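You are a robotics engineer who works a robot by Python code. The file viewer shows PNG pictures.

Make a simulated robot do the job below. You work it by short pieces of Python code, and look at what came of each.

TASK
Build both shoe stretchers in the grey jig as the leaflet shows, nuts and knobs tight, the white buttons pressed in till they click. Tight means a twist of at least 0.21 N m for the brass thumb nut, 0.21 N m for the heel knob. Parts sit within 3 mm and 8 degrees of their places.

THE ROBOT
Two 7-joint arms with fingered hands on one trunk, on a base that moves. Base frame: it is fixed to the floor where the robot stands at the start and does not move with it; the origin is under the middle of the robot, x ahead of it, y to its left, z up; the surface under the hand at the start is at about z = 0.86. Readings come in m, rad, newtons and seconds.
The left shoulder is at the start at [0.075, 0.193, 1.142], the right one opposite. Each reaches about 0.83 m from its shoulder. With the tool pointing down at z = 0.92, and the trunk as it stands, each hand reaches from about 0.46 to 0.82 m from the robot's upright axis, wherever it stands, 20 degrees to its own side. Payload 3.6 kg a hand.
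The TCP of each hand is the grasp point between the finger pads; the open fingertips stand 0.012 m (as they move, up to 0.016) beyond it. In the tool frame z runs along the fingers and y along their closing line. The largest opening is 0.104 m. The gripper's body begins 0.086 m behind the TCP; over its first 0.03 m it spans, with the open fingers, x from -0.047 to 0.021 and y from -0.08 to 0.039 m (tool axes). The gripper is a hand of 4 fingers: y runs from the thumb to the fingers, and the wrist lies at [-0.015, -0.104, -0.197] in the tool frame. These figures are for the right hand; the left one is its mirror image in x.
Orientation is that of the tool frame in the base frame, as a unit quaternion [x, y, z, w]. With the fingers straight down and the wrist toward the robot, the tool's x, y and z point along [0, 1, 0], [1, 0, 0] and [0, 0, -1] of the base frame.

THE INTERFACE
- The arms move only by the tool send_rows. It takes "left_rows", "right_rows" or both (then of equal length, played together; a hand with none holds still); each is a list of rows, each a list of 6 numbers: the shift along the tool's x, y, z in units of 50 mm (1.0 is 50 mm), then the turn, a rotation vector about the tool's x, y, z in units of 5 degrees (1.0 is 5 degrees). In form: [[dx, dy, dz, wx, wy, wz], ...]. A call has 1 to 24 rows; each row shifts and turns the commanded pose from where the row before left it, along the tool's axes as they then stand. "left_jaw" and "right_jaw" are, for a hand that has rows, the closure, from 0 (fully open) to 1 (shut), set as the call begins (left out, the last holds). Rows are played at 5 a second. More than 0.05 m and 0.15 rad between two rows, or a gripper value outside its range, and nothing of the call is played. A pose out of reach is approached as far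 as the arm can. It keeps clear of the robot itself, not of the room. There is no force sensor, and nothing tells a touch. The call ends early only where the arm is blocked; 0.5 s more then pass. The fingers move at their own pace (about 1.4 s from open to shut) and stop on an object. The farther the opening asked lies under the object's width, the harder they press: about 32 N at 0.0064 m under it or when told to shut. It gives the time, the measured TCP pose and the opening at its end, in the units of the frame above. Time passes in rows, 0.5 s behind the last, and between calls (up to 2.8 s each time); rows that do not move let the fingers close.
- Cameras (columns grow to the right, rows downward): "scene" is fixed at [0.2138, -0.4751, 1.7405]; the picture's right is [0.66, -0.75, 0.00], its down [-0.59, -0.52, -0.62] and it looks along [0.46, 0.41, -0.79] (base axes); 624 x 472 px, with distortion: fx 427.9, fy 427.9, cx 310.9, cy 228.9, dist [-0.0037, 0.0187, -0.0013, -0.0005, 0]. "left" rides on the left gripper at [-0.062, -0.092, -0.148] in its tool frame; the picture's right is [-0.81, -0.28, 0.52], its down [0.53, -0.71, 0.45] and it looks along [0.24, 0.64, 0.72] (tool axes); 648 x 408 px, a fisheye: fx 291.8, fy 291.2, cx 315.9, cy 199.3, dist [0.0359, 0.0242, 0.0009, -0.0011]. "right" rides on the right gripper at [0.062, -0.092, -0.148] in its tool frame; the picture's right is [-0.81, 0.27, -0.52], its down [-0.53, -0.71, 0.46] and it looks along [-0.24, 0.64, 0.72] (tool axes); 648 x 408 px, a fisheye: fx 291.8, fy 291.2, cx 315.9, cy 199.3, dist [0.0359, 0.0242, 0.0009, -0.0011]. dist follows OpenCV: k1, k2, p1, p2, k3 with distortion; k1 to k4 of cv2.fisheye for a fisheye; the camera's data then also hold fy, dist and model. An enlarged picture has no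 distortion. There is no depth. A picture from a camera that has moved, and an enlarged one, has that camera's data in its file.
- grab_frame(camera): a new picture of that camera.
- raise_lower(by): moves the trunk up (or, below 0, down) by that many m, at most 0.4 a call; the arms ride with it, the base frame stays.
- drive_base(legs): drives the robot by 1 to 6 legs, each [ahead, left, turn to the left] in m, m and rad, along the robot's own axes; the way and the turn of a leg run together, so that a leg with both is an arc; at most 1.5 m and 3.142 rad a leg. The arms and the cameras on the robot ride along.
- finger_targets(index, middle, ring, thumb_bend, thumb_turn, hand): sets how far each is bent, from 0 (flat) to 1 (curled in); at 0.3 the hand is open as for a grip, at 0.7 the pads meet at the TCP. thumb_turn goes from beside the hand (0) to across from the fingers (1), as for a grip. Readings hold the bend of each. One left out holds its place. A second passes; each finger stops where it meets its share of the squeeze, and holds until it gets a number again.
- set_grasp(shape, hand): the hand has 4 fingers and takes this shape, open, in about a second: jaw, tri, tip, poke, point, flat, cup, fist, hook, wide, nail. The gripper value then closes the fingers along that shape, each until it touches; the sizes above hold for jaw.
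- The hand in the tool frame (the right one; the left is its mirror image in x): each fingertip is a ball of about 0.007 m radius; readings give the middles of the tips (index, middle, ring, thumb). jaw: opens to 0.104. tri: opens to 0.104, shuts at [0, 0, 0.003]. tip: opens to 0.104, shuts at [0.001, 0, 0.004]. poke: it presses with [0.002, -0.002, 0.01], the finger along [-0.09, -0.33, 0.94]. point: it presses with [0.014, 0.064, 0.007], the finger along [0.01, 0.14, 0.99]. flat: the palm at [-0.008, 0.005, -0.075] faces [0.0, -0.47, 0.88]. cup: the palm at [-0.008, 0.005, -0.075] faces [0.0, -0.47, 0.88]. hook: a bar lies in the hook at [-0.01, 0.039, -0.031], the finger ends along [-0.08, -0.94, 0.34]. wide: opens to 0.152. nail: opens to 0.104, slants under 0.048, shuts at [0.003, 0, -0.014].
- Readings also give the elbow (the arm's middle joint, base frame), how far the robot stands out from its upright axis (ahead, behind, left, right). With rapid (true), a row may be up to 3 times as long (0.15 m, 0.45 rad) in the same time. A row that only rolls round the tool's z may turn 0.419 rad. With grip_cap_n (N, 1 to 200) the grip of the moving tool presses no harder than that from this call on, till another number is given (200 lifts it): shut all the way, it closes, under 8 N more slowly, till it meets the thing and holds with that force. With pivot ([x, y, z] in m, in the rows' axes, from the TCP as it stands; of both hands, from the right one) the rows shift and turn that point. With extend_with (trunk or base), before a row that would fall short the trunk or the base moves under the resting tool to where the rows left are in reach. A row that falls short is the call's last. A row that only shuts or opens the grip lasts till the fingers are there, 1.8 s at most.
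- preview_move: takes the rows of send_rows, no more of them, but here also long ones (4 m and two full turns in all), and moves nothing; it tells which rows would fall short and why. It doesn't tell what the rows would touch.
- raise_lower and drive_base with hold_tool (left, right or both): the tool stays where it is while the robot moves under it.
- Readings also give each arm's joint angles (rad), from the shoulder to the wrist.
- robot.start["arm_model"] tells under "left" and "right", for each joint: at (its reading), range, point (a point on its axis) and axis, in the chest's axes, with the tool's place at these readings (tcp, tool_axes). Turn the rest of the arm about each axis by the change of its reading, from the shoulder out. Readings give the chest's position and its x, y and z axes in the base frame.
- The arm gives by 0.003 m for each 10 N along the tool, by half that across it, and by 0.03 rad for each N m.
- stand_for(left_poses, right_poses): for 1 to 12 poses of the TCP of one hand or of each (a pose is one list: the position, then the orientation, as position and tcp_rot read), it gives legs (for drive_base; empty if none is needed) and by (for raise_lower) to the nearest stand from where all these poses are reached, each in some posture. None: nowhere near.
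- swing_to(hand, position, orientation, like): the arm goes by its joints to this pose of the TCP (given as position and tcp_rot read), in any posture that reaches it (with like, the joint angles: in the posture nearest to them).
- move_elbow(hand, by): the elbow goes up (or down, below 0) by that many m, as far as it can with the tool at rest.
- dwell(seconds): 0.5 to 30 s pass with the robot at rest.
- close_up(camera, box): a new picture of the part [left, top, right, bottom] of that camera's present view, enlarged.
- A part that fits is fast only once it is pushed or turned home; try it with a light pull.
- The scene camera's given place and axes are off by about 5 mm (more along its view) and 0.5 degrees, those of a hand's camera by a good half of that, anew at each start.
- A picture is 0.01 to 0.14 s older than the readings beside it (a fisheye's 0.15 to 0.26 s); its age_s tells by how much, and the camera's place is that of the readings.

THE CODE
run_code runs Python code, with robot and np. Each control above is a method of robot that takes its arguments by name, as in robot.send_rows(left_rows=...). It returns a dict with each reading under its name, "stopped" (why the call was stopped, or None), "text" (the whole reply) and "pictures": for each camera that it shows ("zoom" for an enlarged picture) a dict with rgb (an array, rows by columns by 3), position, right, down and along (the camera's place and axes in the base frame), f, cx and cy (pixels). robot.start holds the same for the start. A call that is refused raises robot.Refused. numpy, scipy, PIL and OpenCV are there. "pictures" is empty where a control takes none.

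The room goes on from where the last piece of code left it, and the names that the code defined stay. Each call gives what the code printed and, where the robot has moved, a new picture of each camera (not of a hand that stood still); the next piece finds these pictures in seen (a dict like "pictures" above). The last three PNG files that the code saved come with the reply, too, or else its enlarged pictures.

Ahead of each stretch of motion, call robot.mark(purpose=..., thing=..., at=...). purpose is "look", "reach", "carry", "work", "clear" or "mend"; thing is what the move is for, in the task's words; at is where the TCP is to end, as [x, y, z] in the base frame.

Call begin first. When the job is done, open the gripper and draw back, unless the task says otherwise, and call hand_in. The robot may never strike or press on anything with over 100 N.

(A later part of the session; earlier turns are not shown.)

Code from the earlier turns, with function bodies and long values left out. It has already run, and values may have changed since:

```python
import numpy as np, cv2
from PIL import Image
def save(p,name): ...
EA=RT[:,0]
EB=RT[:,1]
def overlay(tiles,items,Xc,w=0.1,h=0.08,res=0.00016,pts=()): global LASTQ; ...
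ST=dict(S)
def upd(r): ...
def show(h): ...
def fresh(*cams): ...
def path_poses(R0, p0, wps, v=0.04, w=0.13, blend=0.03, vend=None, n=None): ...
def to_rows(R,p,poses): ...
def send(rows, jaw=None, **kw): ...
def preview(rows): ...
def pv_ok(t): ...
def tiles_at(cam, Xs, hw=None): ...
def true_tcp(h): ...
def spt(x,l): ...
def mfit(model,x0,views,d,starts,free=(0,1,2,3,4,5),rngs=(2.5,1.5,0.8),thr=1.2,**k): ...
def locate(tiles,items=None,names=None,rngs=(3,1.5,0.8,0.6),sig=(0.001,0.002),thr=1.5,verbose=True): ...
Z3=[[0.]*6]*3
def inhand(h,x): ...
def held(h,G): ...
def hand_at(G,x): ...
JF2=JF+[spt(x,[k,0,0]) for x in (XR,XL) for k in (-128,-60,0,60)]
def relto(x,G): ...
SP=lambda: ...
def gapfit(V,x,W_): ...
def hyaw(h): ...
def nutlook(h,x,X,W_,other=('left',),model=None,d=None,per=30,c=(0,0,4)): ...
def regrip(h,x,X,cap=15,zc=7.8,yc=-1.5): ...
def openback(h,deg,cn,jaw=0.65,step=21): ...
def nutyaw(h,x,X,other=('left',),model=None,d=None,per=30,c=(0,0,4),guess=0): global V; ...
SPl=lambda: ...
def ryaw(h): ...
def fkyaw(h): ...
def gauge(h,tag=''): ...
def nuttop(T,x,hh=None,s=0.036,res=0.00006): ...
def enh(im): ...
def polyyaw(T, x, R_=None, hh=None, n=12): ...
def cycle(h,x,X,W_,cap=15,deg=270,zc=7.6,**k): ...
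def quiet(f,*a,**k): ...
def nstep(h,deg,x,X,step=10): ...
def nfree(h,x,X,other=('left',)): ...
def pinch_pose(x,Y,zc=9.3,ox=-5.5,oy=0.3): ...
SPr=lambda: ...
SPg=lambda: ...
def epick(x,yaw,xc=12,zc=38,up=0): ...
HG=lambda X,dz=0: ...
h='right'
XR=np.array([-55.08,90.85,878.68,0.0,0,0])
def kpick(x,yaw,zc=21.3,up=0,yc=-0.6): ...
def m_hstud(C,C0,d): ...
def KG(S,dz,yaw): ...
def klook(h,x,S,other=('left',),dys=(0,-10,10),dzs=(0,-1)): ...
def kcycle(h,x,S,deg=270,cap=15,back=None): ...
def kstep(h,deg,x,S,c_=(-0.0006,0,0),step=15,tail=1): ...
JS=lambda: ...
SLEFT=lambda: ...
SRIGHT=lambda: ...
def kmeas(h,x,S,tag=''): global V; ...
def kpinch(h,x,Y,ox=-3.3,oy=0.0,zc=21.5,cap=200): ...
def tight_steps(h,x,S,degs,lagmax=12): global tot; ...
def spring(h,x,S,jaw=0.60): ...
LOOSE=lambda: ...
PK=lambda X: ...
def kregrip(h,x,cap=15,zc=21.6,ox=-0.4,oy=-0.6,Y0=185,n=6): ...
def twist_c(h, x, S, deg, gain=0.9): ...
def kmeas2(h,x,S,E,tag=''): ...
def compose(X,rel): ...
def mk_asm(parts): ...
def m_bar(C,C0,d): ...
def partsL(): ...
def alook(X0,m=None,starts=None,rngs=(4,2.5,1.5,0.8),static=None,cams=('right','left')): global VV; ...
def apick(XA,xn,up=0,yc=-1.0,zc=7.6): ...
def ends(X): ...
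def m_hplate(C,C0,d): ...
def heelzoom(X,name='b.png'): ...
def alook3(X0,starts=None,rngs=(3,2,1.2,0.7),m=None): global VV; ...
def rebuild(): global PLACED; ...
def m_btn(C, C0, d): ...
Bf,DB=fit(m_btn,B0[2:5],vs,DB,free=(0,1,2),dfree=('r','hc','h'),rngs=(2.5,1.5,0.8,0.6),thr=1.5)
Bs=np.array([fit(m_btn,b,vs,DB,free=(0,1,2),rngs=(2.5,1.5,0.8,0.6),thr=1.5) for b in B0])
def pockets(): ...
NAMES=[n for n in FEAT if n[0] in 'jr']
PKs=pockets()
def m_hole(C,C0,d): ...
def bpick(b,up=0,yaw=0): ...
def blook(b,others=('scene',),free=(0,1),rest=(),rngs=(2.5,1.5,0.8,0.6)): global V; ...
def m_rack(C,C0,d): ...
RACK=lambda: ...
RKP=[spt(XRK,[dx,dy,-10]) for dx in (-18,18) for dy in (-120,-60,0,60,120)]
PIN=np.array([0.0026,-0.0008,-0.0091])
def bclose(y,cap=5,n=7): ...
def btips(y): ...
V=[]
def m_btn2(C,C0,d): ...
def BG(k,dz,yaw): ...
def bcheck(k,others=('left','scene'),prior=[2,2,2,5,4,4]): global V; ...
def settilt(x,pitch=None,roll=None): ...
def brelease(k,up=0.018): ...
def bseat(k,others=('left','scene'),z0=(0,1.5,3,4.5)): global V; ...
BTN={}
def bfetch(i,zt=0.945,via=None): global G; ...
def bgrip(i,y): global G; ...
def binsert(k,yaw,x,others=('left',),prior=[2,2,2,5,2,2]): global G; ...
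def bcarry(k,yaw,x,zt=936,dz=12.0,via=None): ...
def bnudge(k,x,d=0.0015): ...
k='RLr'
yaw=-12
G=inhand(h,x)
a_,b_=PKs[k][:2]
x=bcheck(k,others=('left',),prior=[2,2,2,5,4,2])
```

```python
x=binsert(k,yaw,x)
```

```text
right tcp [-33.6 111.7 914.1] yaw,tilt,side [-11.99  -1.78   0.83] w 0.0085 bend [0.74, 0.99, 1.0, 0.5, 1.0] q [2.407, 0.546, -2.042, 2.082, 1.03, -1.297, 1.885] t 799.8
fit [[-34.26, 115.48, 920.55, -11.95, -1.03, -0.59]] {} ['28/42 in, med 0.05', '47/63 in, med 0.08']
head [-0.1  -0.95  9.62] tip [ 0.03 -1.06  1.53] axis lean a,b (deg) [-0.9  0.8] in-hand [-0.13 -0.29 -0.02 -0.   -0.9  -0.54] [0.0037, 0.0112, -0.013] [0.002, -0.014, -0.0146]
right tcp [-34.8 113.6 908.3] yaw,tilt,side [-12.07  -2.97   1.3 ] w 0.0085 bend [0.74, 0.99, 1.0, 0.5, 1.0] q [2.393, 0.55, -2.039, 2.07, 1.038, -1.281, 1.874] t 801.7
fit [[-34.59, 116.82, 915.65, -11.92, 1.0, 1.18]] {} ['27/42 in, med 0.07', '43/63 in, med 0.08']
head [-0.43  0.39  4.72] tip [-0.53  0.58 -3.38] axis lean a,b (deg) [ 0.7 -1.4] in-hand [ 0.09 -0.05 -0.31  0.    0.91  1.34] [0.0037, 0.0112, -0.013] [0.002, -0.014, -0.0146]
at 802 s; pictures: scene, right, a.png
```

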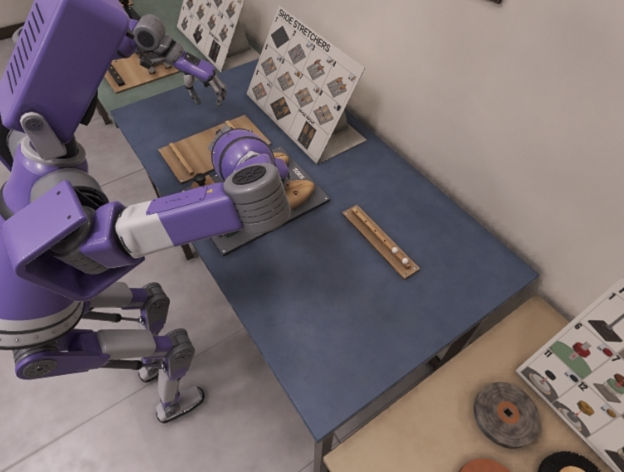

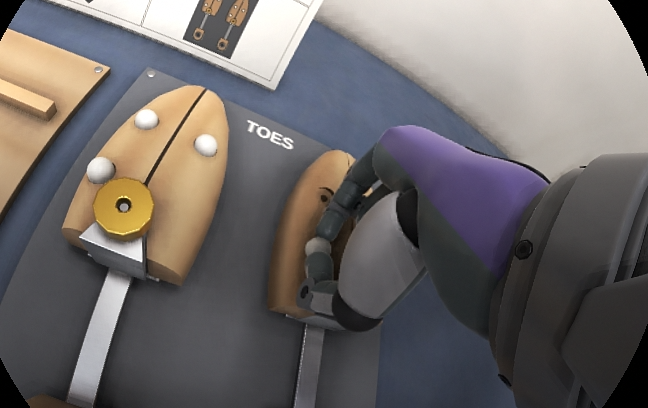

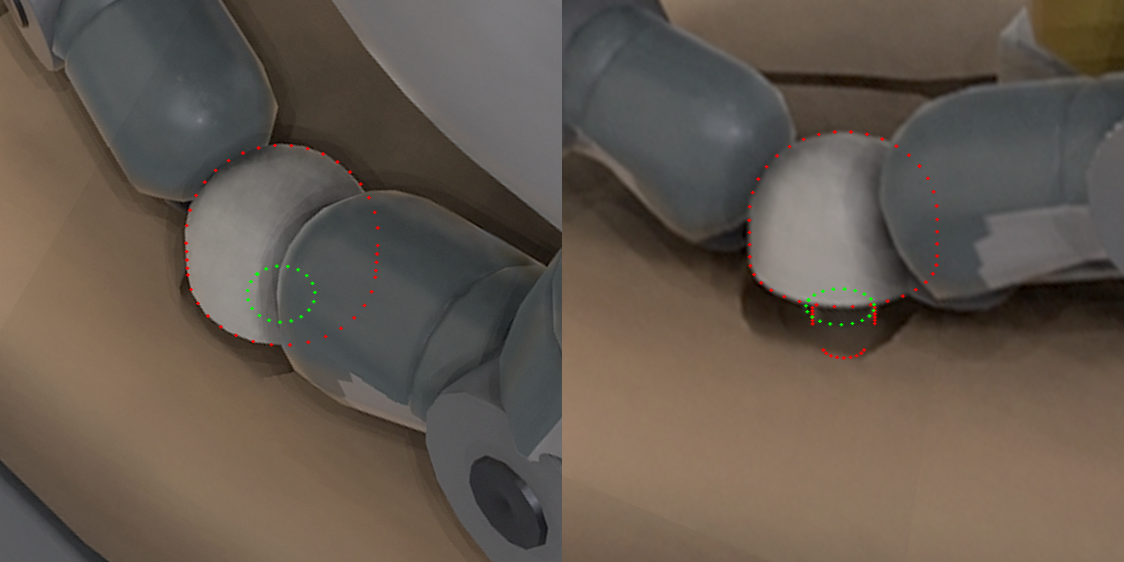

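```python
brelease(k,up=0.03)
BTN[k]=bseat(k,others=('left',))
```

```text
right tcp [-34.  113.7 937.8] yaw,tilt,side [-12.07  -2.81   1.34] w 0.0247 bend [0.71, 0.93, 0.95, 0.5, 1.0] q [2.464, 0.559, -2.011, 2.079, 1.124, -1.297, 1.836] t 804.3
fit [[-34.38, 116.7, 912.18, 0.0, -0.64, 0.51]] {} ['34/42 in, med 0.07', '36/42 in, med 0.07']
RLr head [-0.21  0.28  1.25] tilt [-0.6  0.5]
at 804 s; pictures: scene, right, a.png
```

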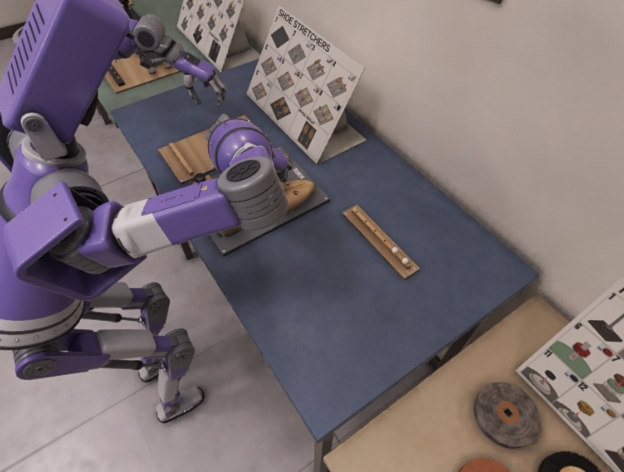

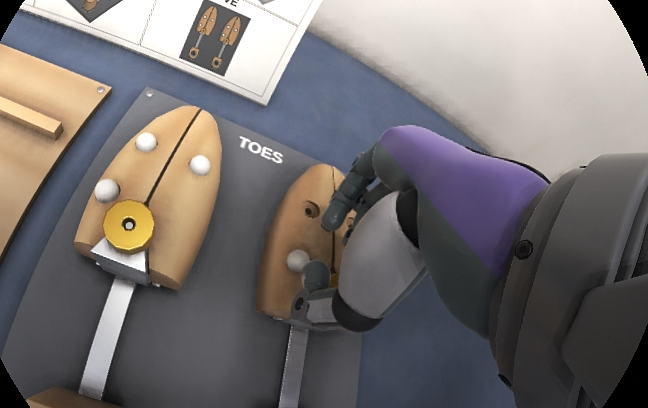

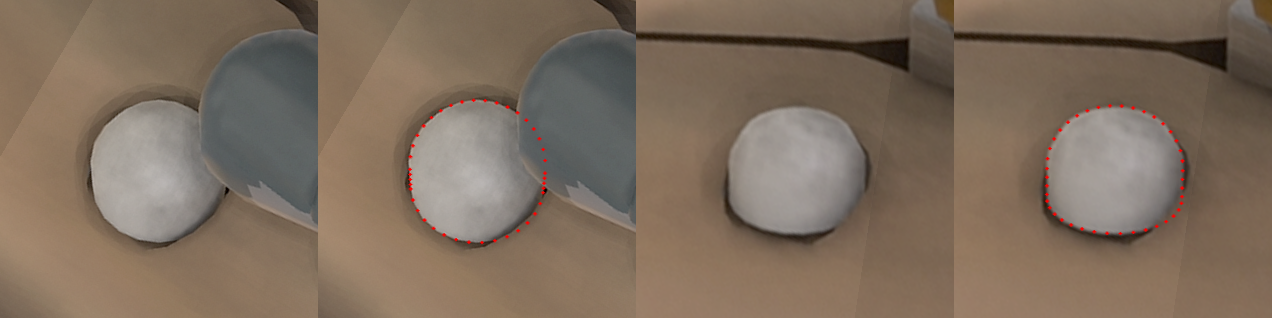

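```python
i=4
y=bfetch(i,zt=0.955)
```

```text
right tcp [ 123.2 -214.4  883.9] yaw,tilt,side [-0.55  0.21  0.27] w 0.0275 bend [0.71, 0.93, 0.95, 0.5, 1.0] q [2.258, 0.946, -2.082, 1.164, 1.649, -0.628, 0.272] t 807.4
locate r292 [ 0.2 -0.2  0.2  0.7 -0.1 -3.5] 221/275 in true tcp [ 123.2 -215.2  883.3]
locate l207 [ 1.5  1.7  2.3  0.4 -1.6  1.2] 1425/2343 in true tcp [-44.8 440.8 997.6]
fit [[123.53, -211.82, 883.5, 0.0, 0.0, 0.0]] {} ['40/42 in, med 0.08']
button in tool [0.8 1.1 8.5] moved [ 0.1 -1.5  0. ] [0.0012, 0.0214, -0.0136] [0.0023, -0.0225, -0.0151]
at 807 s; pictures: scene, right, a.png
```

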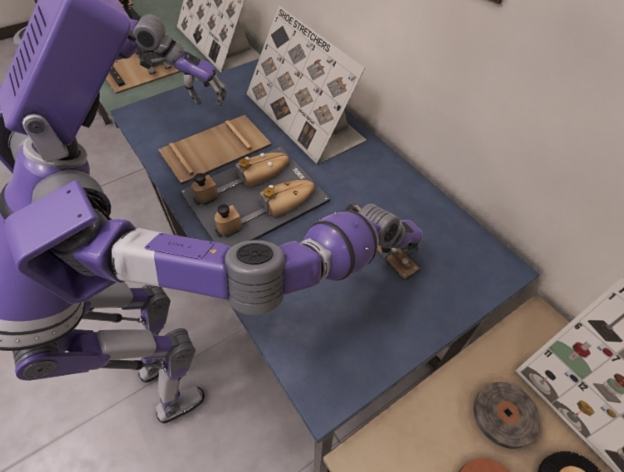

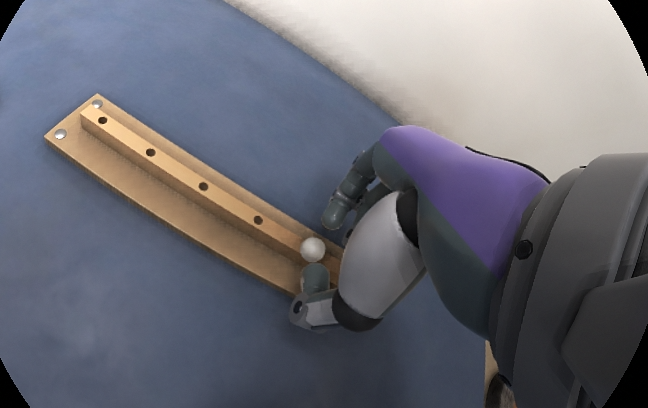

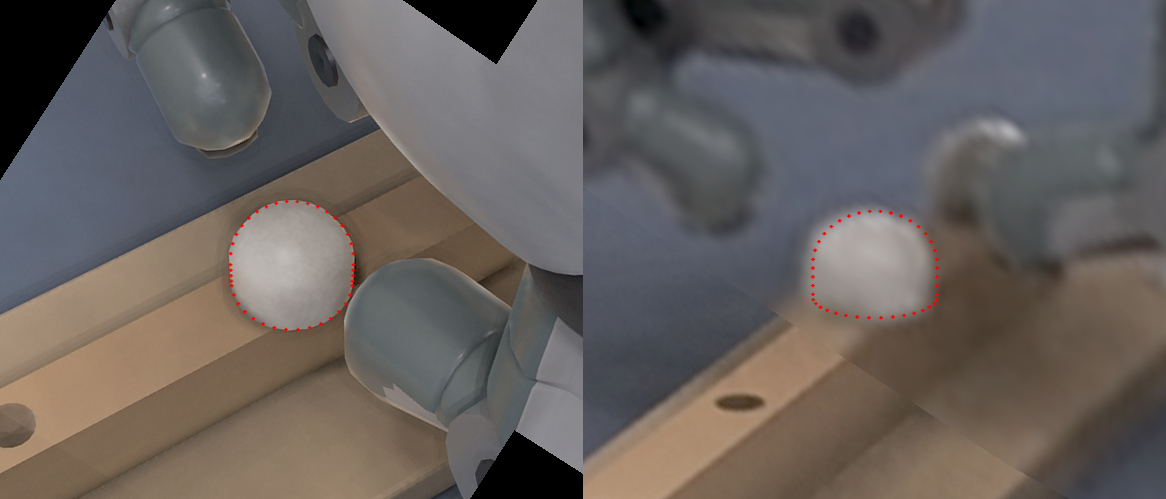

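```python
R,p=true_tcp(h)
send({h:to_rows(R,p,[bpick(y,up=4.0),bpick(y,up=1.5)])}); fresh(h); show(h)
y=blook(y,others=('left',),rest=Bs[i+1:])
```

```text
right tcp [ 123.5 -214.1  876.5] yaw,tilt,side [-0.07  0.3   0.2 ] w 0.0275 bend [0.71, 0.93, 0.95, 0.5, 1.0] q [2.236, 0.941, -2.073, 1.152, 1.656, -0.614, 0.255] t 808.2
locate r293 [ 2.9 -1.3 -0.7  2.   1.7 -3.8] 217/276 in true tcp [ 125.7 -214.5  878.7]
locate l208 [ 1.   1.2  1.9  0.8 -2.6  1.5] 1424/2327 in true tcp [-44.7 440.9 998.1]
fit [[123.64, -211.56, 883.5, 0.0, 0.0, 0.0]] {} ['39/42 in, med 0.07']
button in tool [ 0.3 -1.2  3.9] moved [0.1 0.3 0. ] [0.0012, 0.0214, -0.0136] [0.0023, -0.0225, -0.0151]
at 808 s; pictures: scene, right, a.png
```

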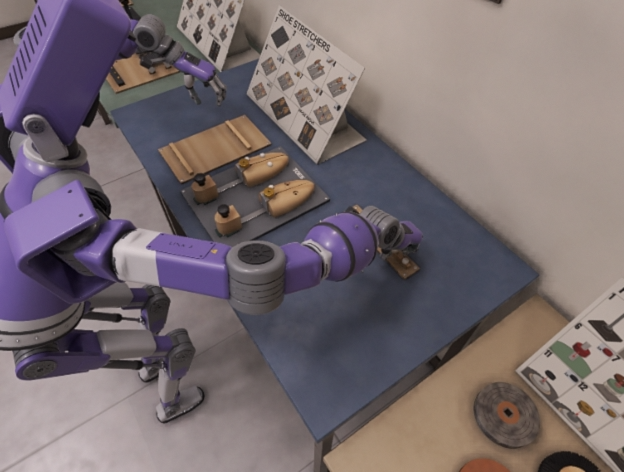

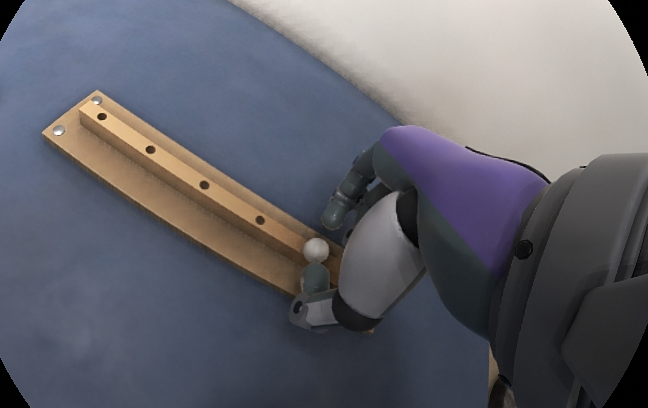

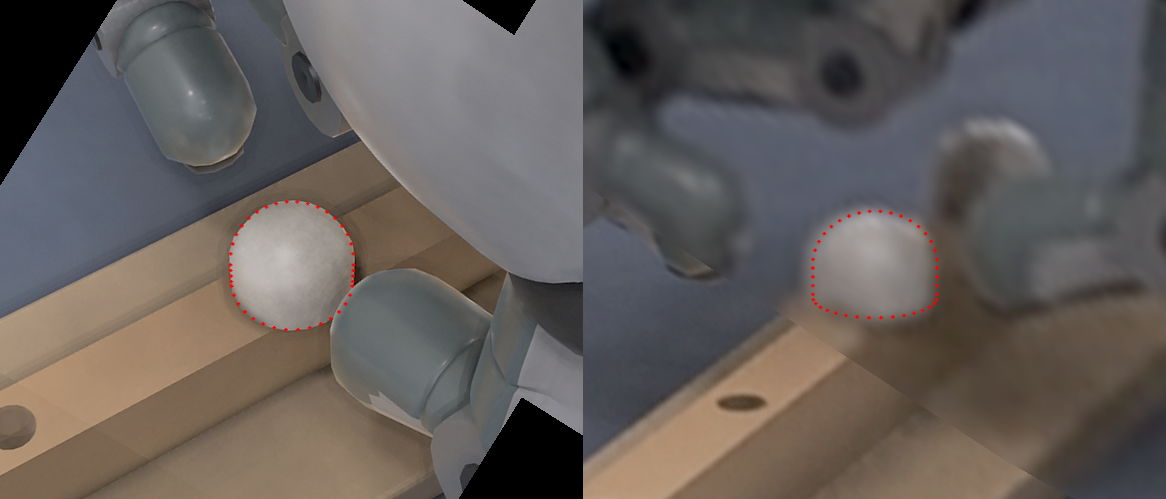

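```python
y[2]+=0.5
x=bgrip(i,np.r_[y[:2],884.0,0,0,0]*1.0)
print(x)
```

```text
corr [ 0.3 -1.3  3.4  0.3 -0.   0.1]
right tcp [ 123.3 -215.4  872.3] yaw,tilt,side [ 0.11 -0.5   0.1 ] w 0.0096 bend [0.74, 0.98, 1.0, 0.5, 1.0] q [2.227, 0.932, -2.072, 1.141, 1.663, -0.623, 0.248] t 810.0
locate r294 [ 0.5 -1.4 -1.8  2.1 -0.5 -3.6] 207/260 in true tcp [ 124.2 -214.1  874.1]
locate l209 [ 1.1  1.2  1.8  1.2 -2.5  1.5] 1410/2332 in true tcp [-44.7 440.9 998.1]
fit [[123.55, -211.39, 884.0, 0.0, 0.0, 0.0]] {} ['30/42 in, med 0.07']
button in tool [ 0.1  0.1 -1.2] moved [-0.1  0.2  0. ] [0.0028, 0.0107, -0.0123] [0.0031, -0.0139, -0.0141]
tips rel button (tool axes, z up) [[0.1, 11.4, 2.4], [0.4, -13.2, 4.2]]
[ 123.9858 -211.3505  883.7192    0.       -5.        0.5   ]
at 810 s; pictures: scene, right, a.png
```

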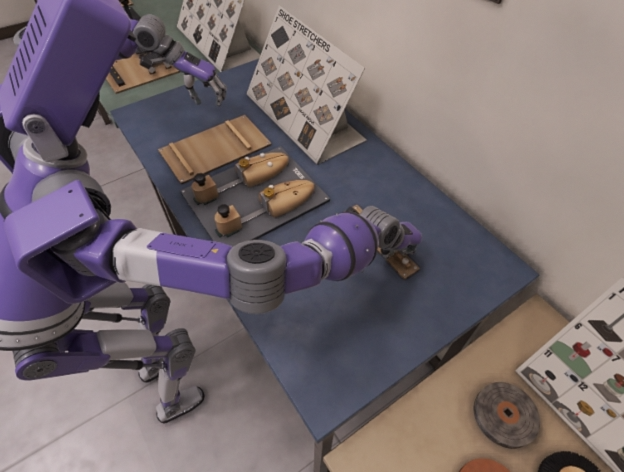

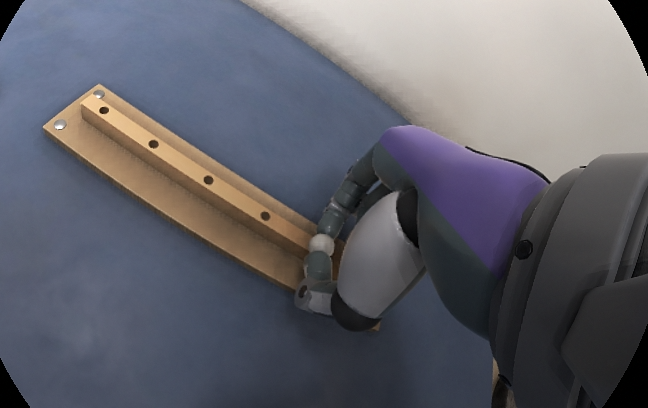

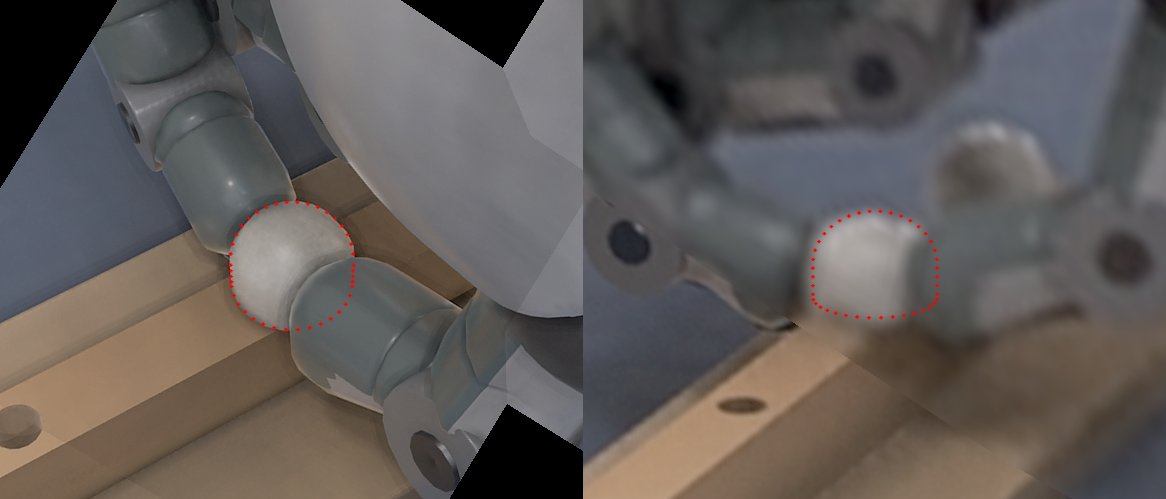

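```python
robot.mark(purpose='mend',thing='white button',at=[float(v) for v in true_tcp(h)[1]+[0,0,0.003]])
R,p=true_tcp(h)
send({h:[[0.]*6]*2+to_rows(R,p,[(p+[0,0,0.003],R)])},{h:1-0.022/0.104}); fresh(h); show(h)
y=blook(np.r_[y[:2],883.5,0,0,0],others=('left',),rest=Bs[i+1:]); btips(y)
```

```text
right tcp [ 123.5 -213.5  876.9] yaw,tilt,side [ 0.11 -0.5   0.1 ] w 0.0222 bend [0.72, 0.93, 0.95, 0.5, 1.0] q [2.234, 0.934, -2.07, 1.145, 1.662, -0.63, 0.248] t 811.8
locate r295 [ 0.2 -0.1  1.4  0.2  0.4 -2.1] 206/270 in true tcp [ 124.2 -214.   875.4]
locate l210 [ 1.   1.3  1.8  1.1 -2.4  1.4] 1406/2324 in true tcp [-44.7 440.9 998.1]
fit [[123.77, -211.57, 883.5, 0.0, 0.0, 0.0]] {} ['36/42 in, med 0.09']
button in tool [-0.2  0.3  0.6] moved [ 0.1 -0.   0. ] [0.0023, 0.0175, -0.0136] [0.0017, -0.0195, -0.0146]
tips rel button (tool axes, z up) [[-0.1, 18.0, 5.5], [-0.7, -19.0, 6.5]]
at 812 s; pictures: scene, right, a.png
```

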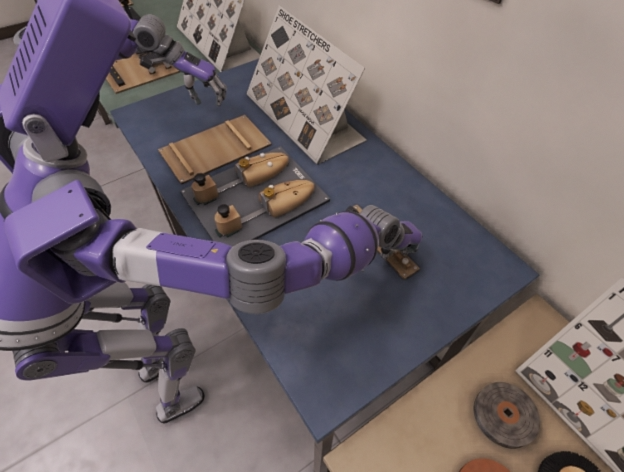

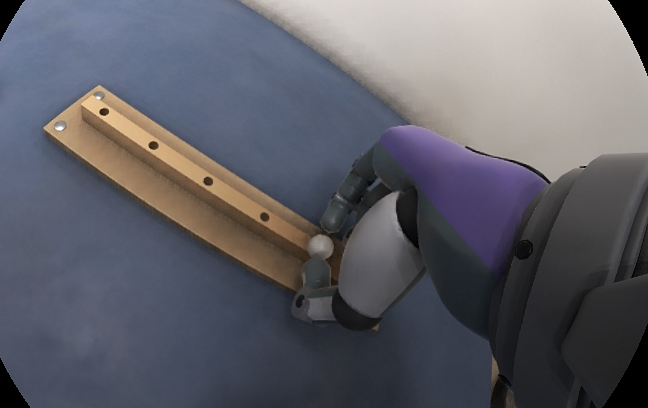

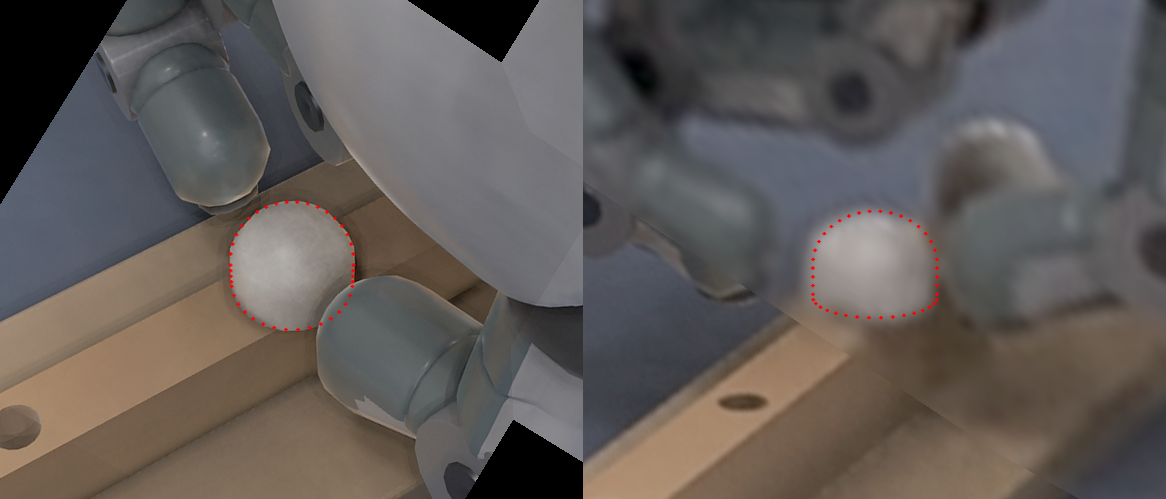

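```python
R,p=true_tcp(h)
send({h:to_rows(R,p,[(p+[0,0,0.0006],R)])+[[0.]*6]*5},{h:1.0},grip_cap_n=5); fresh(h); show(h)
y=blook(np.r_[y[:2],883.5,0,0,0],others=('left',),rest=Bs[i+1:]); btips(y)
x=settilt(np.r_[y[:3]+[0,0,-0.3],0,0,0],pitch=-3,roll=0); G=inhand(h,x); print(G)
```

```text
right tcp [ 123.  -213.2  877.3] yaw,tilt,side [ 0.11 -0.5   0.1 ] w 0.0089 bend [0.74, 0.99, 1.0, 0.5, 1.0] q [2.236, 0.937, -2.07, 1.15, 1.66, -0.632, 0.251] t 813.8
locate r296 [ 1.2 -1.  -0.2  0.7  0.5 -1.7] 210/268 in true tcp [ 123.6 -213.8  878. ]
locate l211 [ 1.1  1.3  1.8  1.2 -2.5  1.2] 1418/2337 in true tcp [-44.7 440.8 998. ]
fit [[123.15, -211.48, 883.5, 0.0, 0.0, 0.0]] {} ['27/42 in, med 0.09']
button in tool [-0.3  0.3  3.2] moved [-0.6  0.1  0. ] [0.0024, 0.0113, -0.0135] [0.0029, -0.0135, -0.0153]
tips rel button (tool axes, z up) [[0.1, 11.8, 8.0], [0.6, -13.0, 9.8]]
(array([[-0.0017,  1.    ,  0.0008],
       [ 0.9983,  0.0018, -0.0587],
       [-0.0587,  0.0007, -0.9983]]), array([ 0.0023, -0.0002, -0.0052]))
at 814 s; pictures: scene, right, a.png
```

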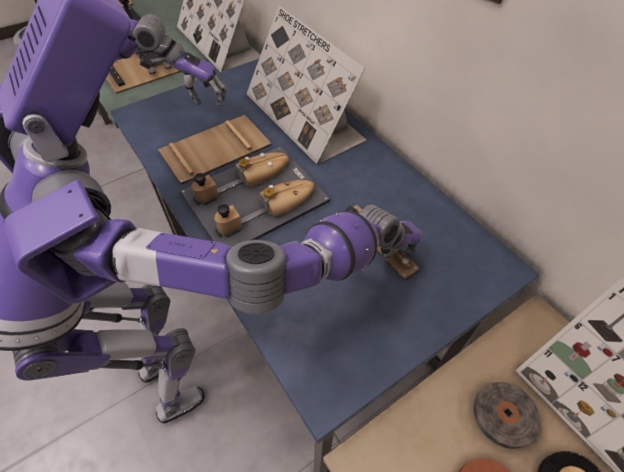

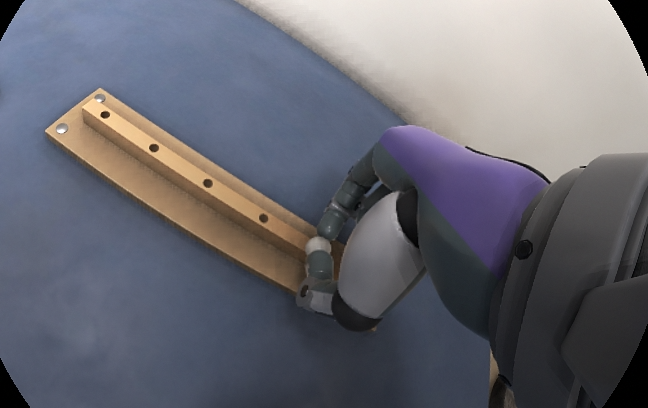

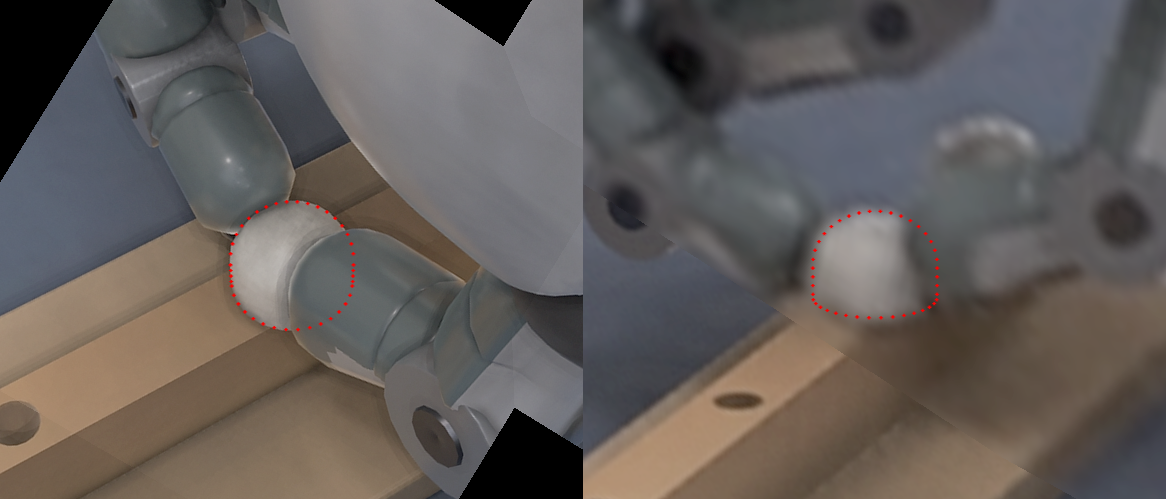

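```python
k='RLf'; yaw=-45
robot.mark(purpose='carry',thing='white button',at=[float(v) for v in hand_at(G,BG(k,5,yaw))[0]])
R,p=true_tcp(h)
send({h:to_rows(R,p,[(p+[0,0,d],R) for d in (0.002,0.0045)])}); fresh(h); show(h)
def bheld():
    global V
    fresh(h,'left'); x0=held(h,G); V=[]
    pts=[spt(x0,[0,0,4]),spt(x0,[12,0,8]),spt(x0,[-12,0,8])]
    for cam in (h,'left'):
        T=tiles_at(cam,pts+[spt(c,[0,0,4]) for c in Bs[i+1:]]+list(JF2)+RKP+[spt(XR,[100,-20,15]),spt(XR,[20,-30,15])])
        if T: locate(T,SP()+RACK()+[(m_btn,c,DB) for c in Bs[i+1:]],NAMES,rngs=(4,2.5,1.5,0.8,0.6)); V.append(T)
    x0=held(h,G)
    x=mfit(m_btn,x0,V,DB,[np.zeros(6),np.r_[0,0,-2,0,0,0],np.r_[0,0,-4,0,0,0]],free=(0,1,2),rngs=(1.5,1,0.7),thr=1.2)
    print('expected',np.round(x0,1),'found',np.round(x,1),ST[h+'_fingertips'][0],ST[h+'_fingertips'][3]); btips(x)
    save(np.hstack([overlay(v,[(m_btn,x,DB)],spt(x,[0,0,4]),0.06,0.05,0.0001) for v in V]),'a.png'); return x
x1=bheld()
```

```text
right tcp [ 124.3 -212.5  880.6] yaw,tilt,side [ 0.18 -0.5   0.1 ] w 0.0087 bend [0.74, 0.99, 1.0, 0.5, 1.0] q [2.243, 0.939, -2.066, 1.154, 1.656, -0.641, 0.253] t 814.8
locate r297 [ 1.4 -0.7  1.  -0.1  1.  -1.9] 213/271 in true tcp [ 123.5 -213.   881.3]
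locate l212 [ 1.1  1.1  1.9  1.  -2.4  1.4] 1413/2335 in true tcp [-44.6 440.8 998.1]
fit [[123.29, -211.1, 885.67, -0.01, -2.95, -0.01]] {} ['29/42 in, med 0.11', '16/42 in, med 0.44']
expected [ 123.3 -210.7  886.5   -0.    -2.9   -0. ] found [ 123.3 -211.1  885.7   -0.    -2.9   -0. ] [0.0024, 0.0113, -0.0135] [0.0029, -0.0135, -0.0153]
tips rel button (tool axes, z up) [[0.5, 11.6, 9.2], [1.0, -13.2, 11.0]]
at 815 s; pictures: scene, right, a.png
```

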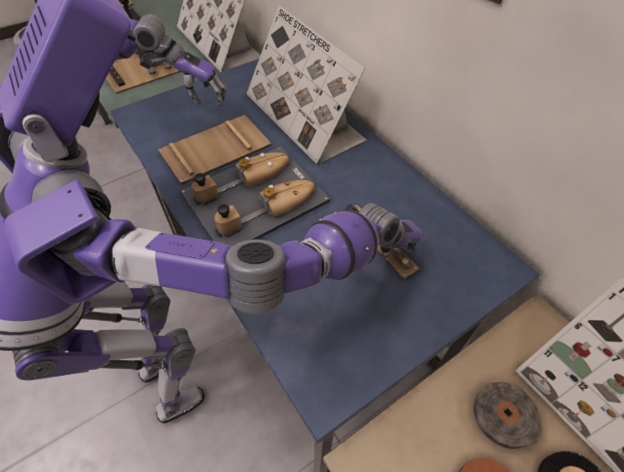

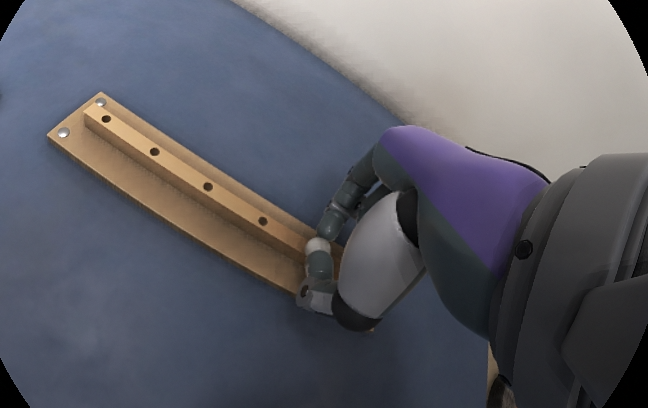

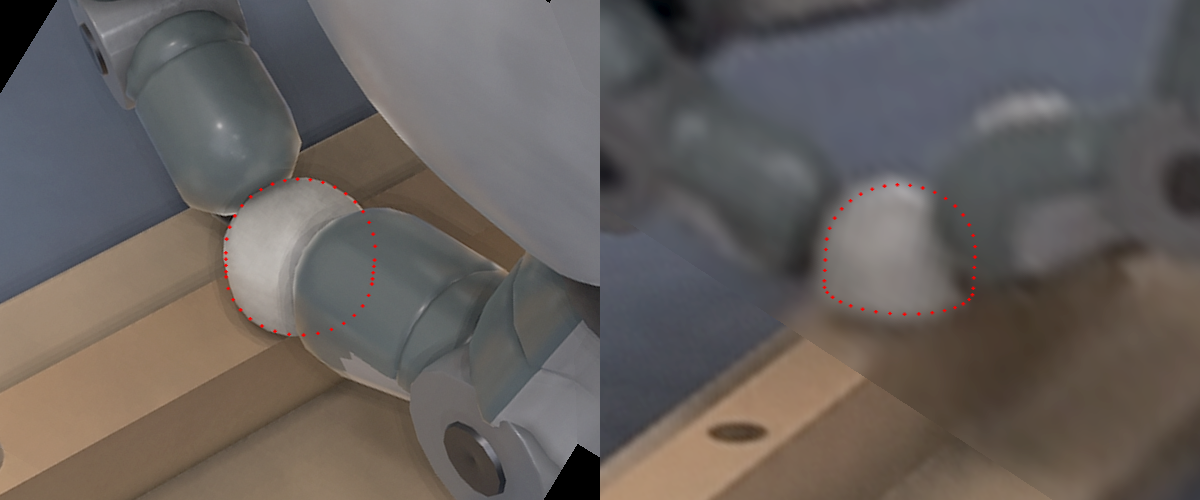

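```python
box=[298,222,342,266]
z0=robot.close_up(camera='right',box=box)['pictures']['zoom']['rgb']
upd(robot.dwell(seconds=2.0))
z1=robot.close_up(camera='right',box=box)['pictures']['zoom']['rgb']
save(np.hstack([z0,z1,np.clip(128+3*(z1.astype(int)-z0),0,255).astype(np.uint8)]),'a.png'); show(h)
```

```text
right tcp [ 124.3 -212.5  880.6] yaw,tilt,side [ 0.11 -0.5   0.1 ] w 0.0098 bend [0.74, 0.99, 1.0, 0.5, 1.0] q [2.244, 0.939, -2.068, 1.154, 1.655, -0.641, 0.255] t 816.8
at 817 s; pictures: scene, a.png
```

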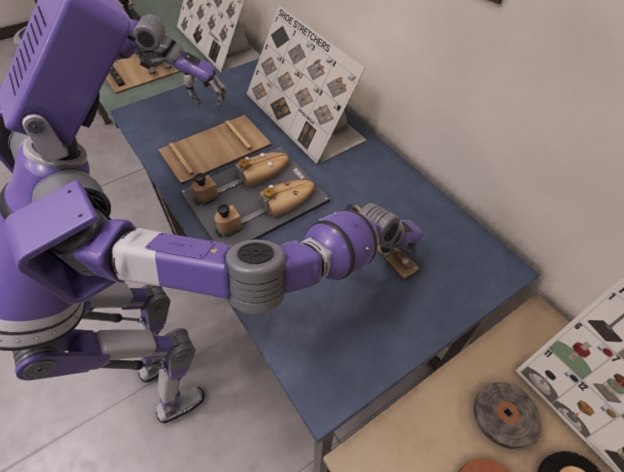

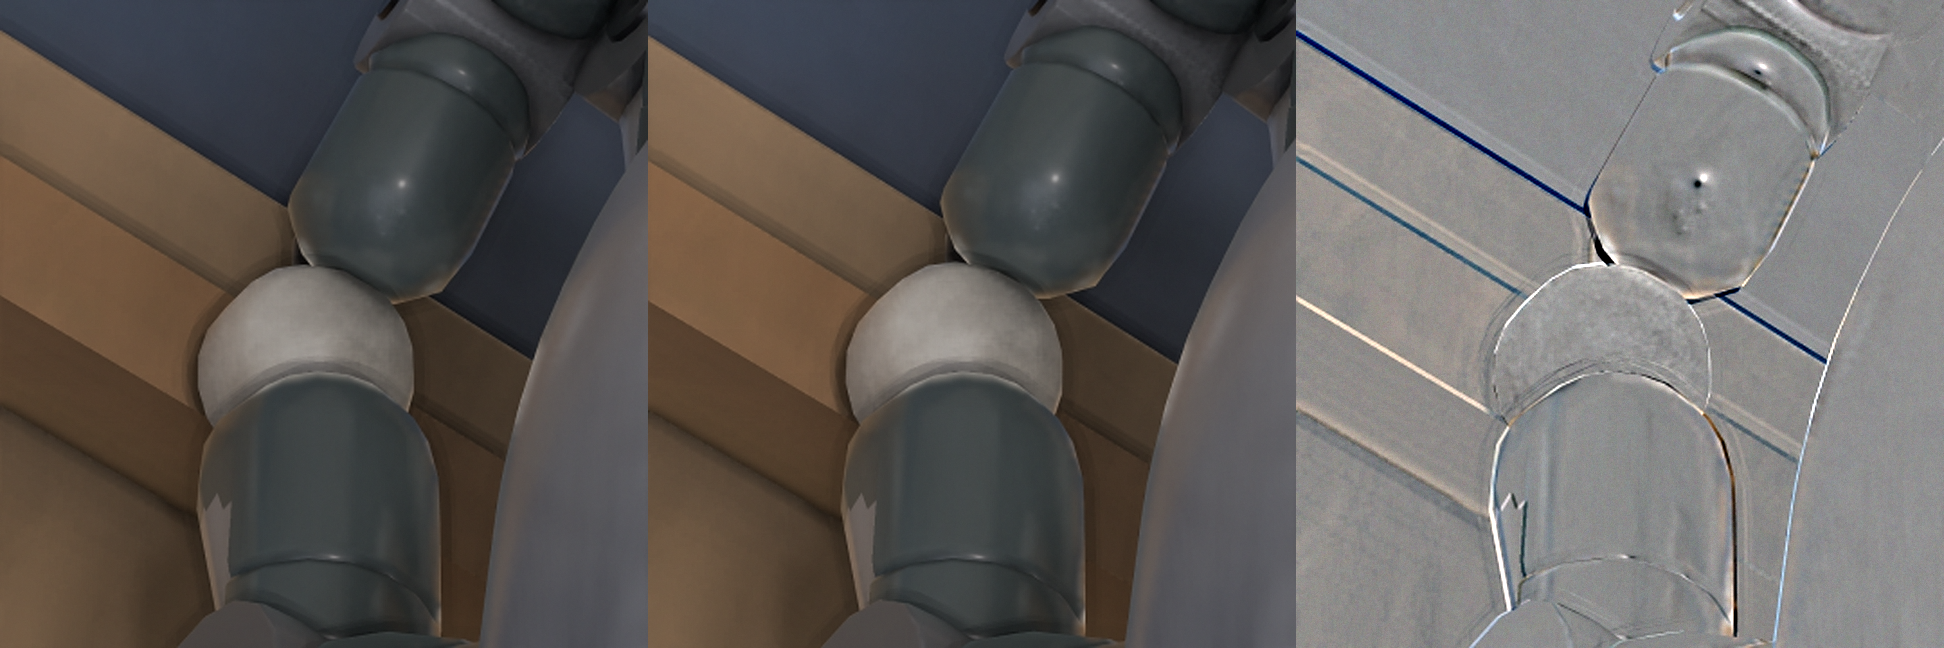

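```python
fresh(h); x1=bheld()
R,p=true_tcp(h)
p1,R1=bpick(np.r_[123.4,-211.3,883.5,0,0,0],up=0.8)
robot.mark(purpose='mend',thing='white button',at=[float(v) for v in p1])
print((p1-p)*1000)
send({h:to_rows(R,p,[(p+0.35*(p1-p),R),(p+0.6*(p1-p),R),(p1,R)])+Z3[:1]},{h:1-0.022/0.104}); fresh(h); show(h)
y=blook(np.r_[y[:2],883.5,0,0,0],others=('left',),rest=Bs[i+1:]); btips(y)
```

```text
locate r298 [ 1.6 -0.9  0.5  0.5  1.3 -2.3] 219/274 in true tcp [ 123.6 -213.   881.9]
locate l213 [ 1.1  1.2  1.7  1.2 -2.6  1.3] 1418/2337 in true tcp [-44.7 440.9 998.1]
fit [[123.5, -211.02, 886.32, -0.0, -3.0, -0.04]] {} ['28/42 in, med 0.10', '17/42 in, med 0.49']
expected [ 123.4 -210.7  887.    -0.    -3.    -0. ] found [ 123.5 -211.   886.3   -0.    -3.    -0. ] [0.0029, 0.0111, -0.0132] [0.0029, -0.0135, -0.0153]
tips rel button (tool axes, z up) [[0.9, 11.2, 8.7], [0.9, -13.4, 10.8]]
[ 0.3671 -1.0264 -6.2656]
right tcp [ 124.2 -215.1  873.7] yaw,tilt,side [ 0.11 -0.34  0.12] w 0.0218 bend [0.72, 0.94, 0.96, 0.5, 1.0] q [2.224, 0.932, -2.059, 1.134, 1.665, -0.63, 0.237] t 818.1
locate r299 [ 1.8 -1.1 -0.2  1.3  1.3 -2.4] 212/263 in true tcp [ 124.9 -214.9  875.3]
locate l214 [ 1.   1.3  1.8  1.1 -2.4  1.3] 1405/2318 in true tcp [-44.7 440.9 998.1]
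fit [[123.4, -211.21, 883.5, 0.0, 0.0, 0.0]] {} ['36/42 in, med 0.09']
button in tool [ 1.  -0.7  0.5] moved [0.2 0.3 0. ] [0.0029, 0.018, -0.0139] [0.0019, -0.0185, -0.0146]
tips rel button (tool axes, z up) [[-0.7, 19.5, 5.7], [-1.7, -17.0, 6.4]]
at 818 s; pictures: scene, right, a.png
```

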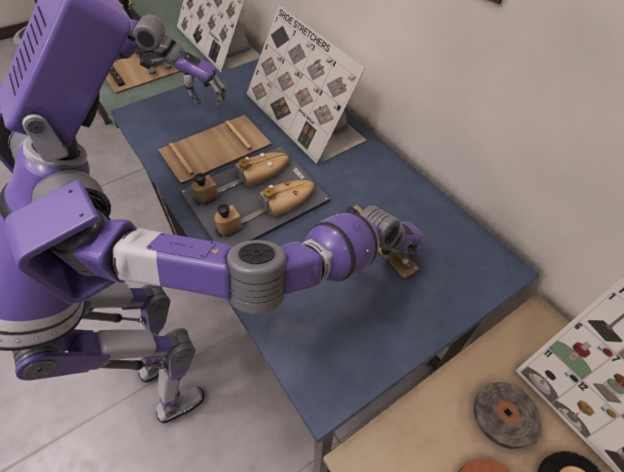

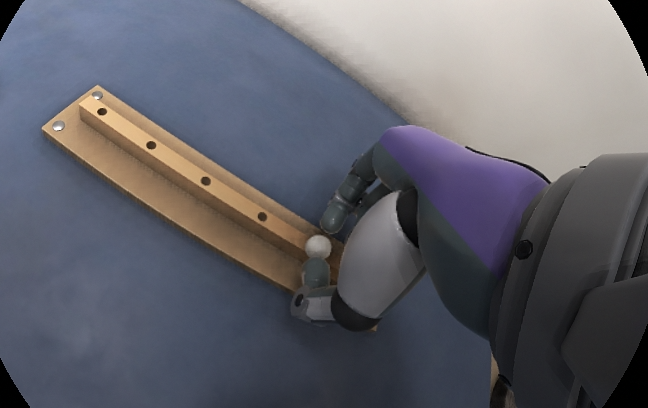

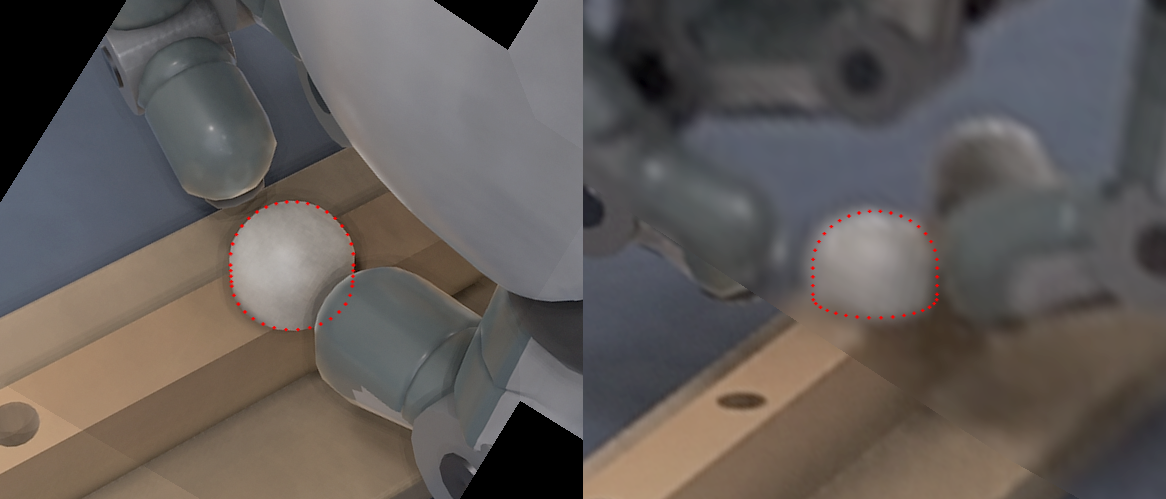

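```python
send({h:[[0.9/50,-0.5/50,0,0,0,0]]+[[0.]*6]*5},{h:1.0},grip_cap_n=5); fresh(h); show(h)
y=blook(np.r_[y[:2],883.5,0,0,0],others=('left',),rest=Bs[i+1:]); btips(y)
x=settilt(np.r_[y[:3]+[0,0,-0.3],0,0,0],pitch=-3,roll=0); G=inhand(h,x); print(G)
```

```text
right tcp [ 123.8 -214.4  875. ] yaw,tilt,side [ 0.11 -0.34  0.12] w 0.009 bend [0.74, 0.98, 1.0, 0.5, 1.0] q [2.225, 0.934, -2.061, 1.138, 1.662, -0.63, 0.243] t 819.7
locate r300 [ 1.  -1.3 -0.7  1.6  0.4 -2.9] 211/264 in true tcp [ 124.3 -214.6  875.8]
locate l215 [ 1.1  1.2  1.7  1.1 -2.7  1.5] 1426/2334 in true tcp [-45.  440.9 998.3]
fit [[123.43, -211.46, 883.5, 0.0, 0.0, 0.0]] {} ['29/42 in, med 0.08']
button in tool [ 0.5 -0.1  1. ] moved [ 0.  -0.2  0. ] [0.0037, 0.01, -0.0138] [0.0028, -0.0141, -0.0145]
tips rel button (tool axes, z up) [[0.6, 10.9, 6.1], [-0.3, -13.2, 6.8]]
(array([[-0.0018,  1.    ,  0.0006],
       [ 0.9983,  0.0019, -0.0587],
       [-0.0587,  0.0005, -0.9983]]), array([ 0.0031, -0.0006, -0.0074]))
at 820 s; pictures: scene, right, a.png
```

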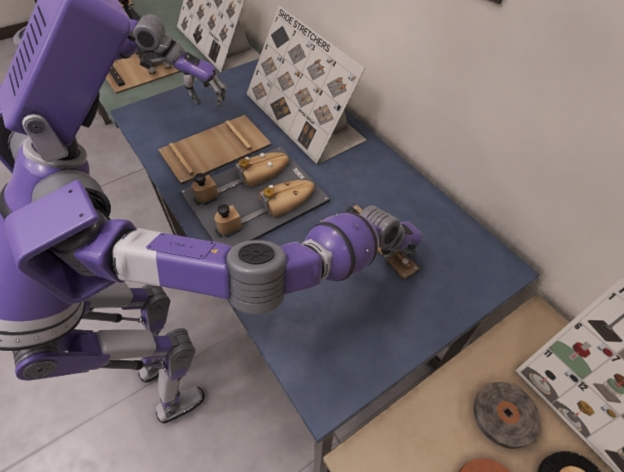

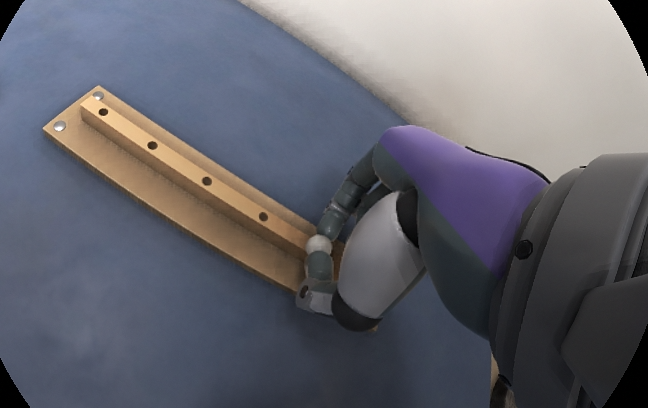

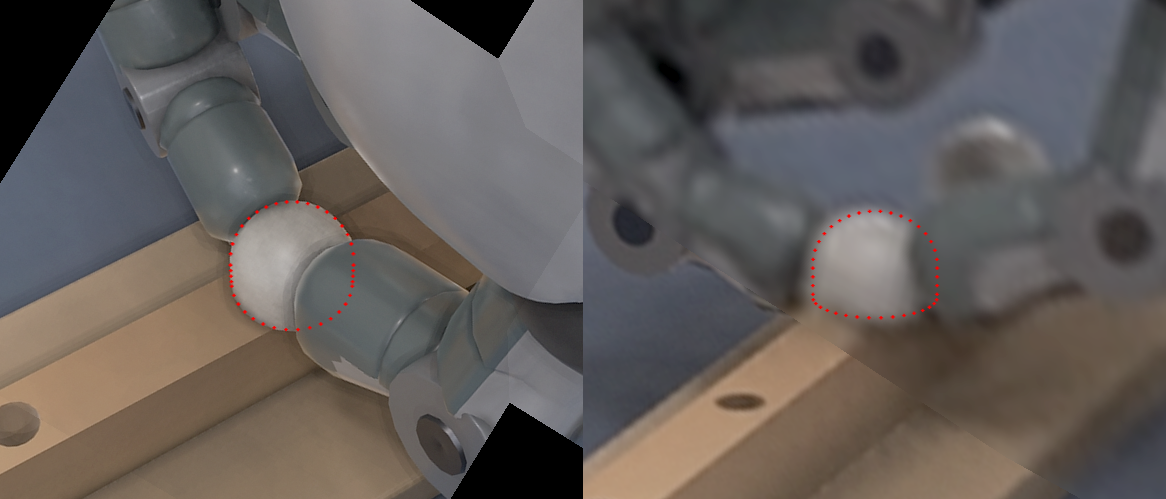

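```python
k='RLf'; yaw=-45
bcarry(k,yaw,x,zt=937)
x=bcheck(k,others=('left',),prior=[2,2,2,5,4,2])
```

```text
right tcp [  9.4 109.8 908. ] yaw,tilt,side [-44.86  -3.48  -0.11] w 0.0083 bend [0.74, 1.0, 1.0, 0.5, 1.0] q [2.339, 0.353, -1.983, 1.726, 1.255, -1.538, 2.175] t 824.0
fit [[13.23, 114.14, 917.12, -44.82, -1.77, -0.52]] {} ['29/42 in, med 0.07', '43/63 in, med 0.11']
head [ 0.3   3.32 12.27] tip [0.43 3.09 4.18] axis lean a,b (deg) [-0.9  1.6] in-hand [-1.25  1.48  2.02 -0.   -1.63 -0.46] [0.0029, 0.0113, -0.0133] [0.0028, -0.0141, -0.0145]
at 824 s; pictures: scene, right, a.png
```

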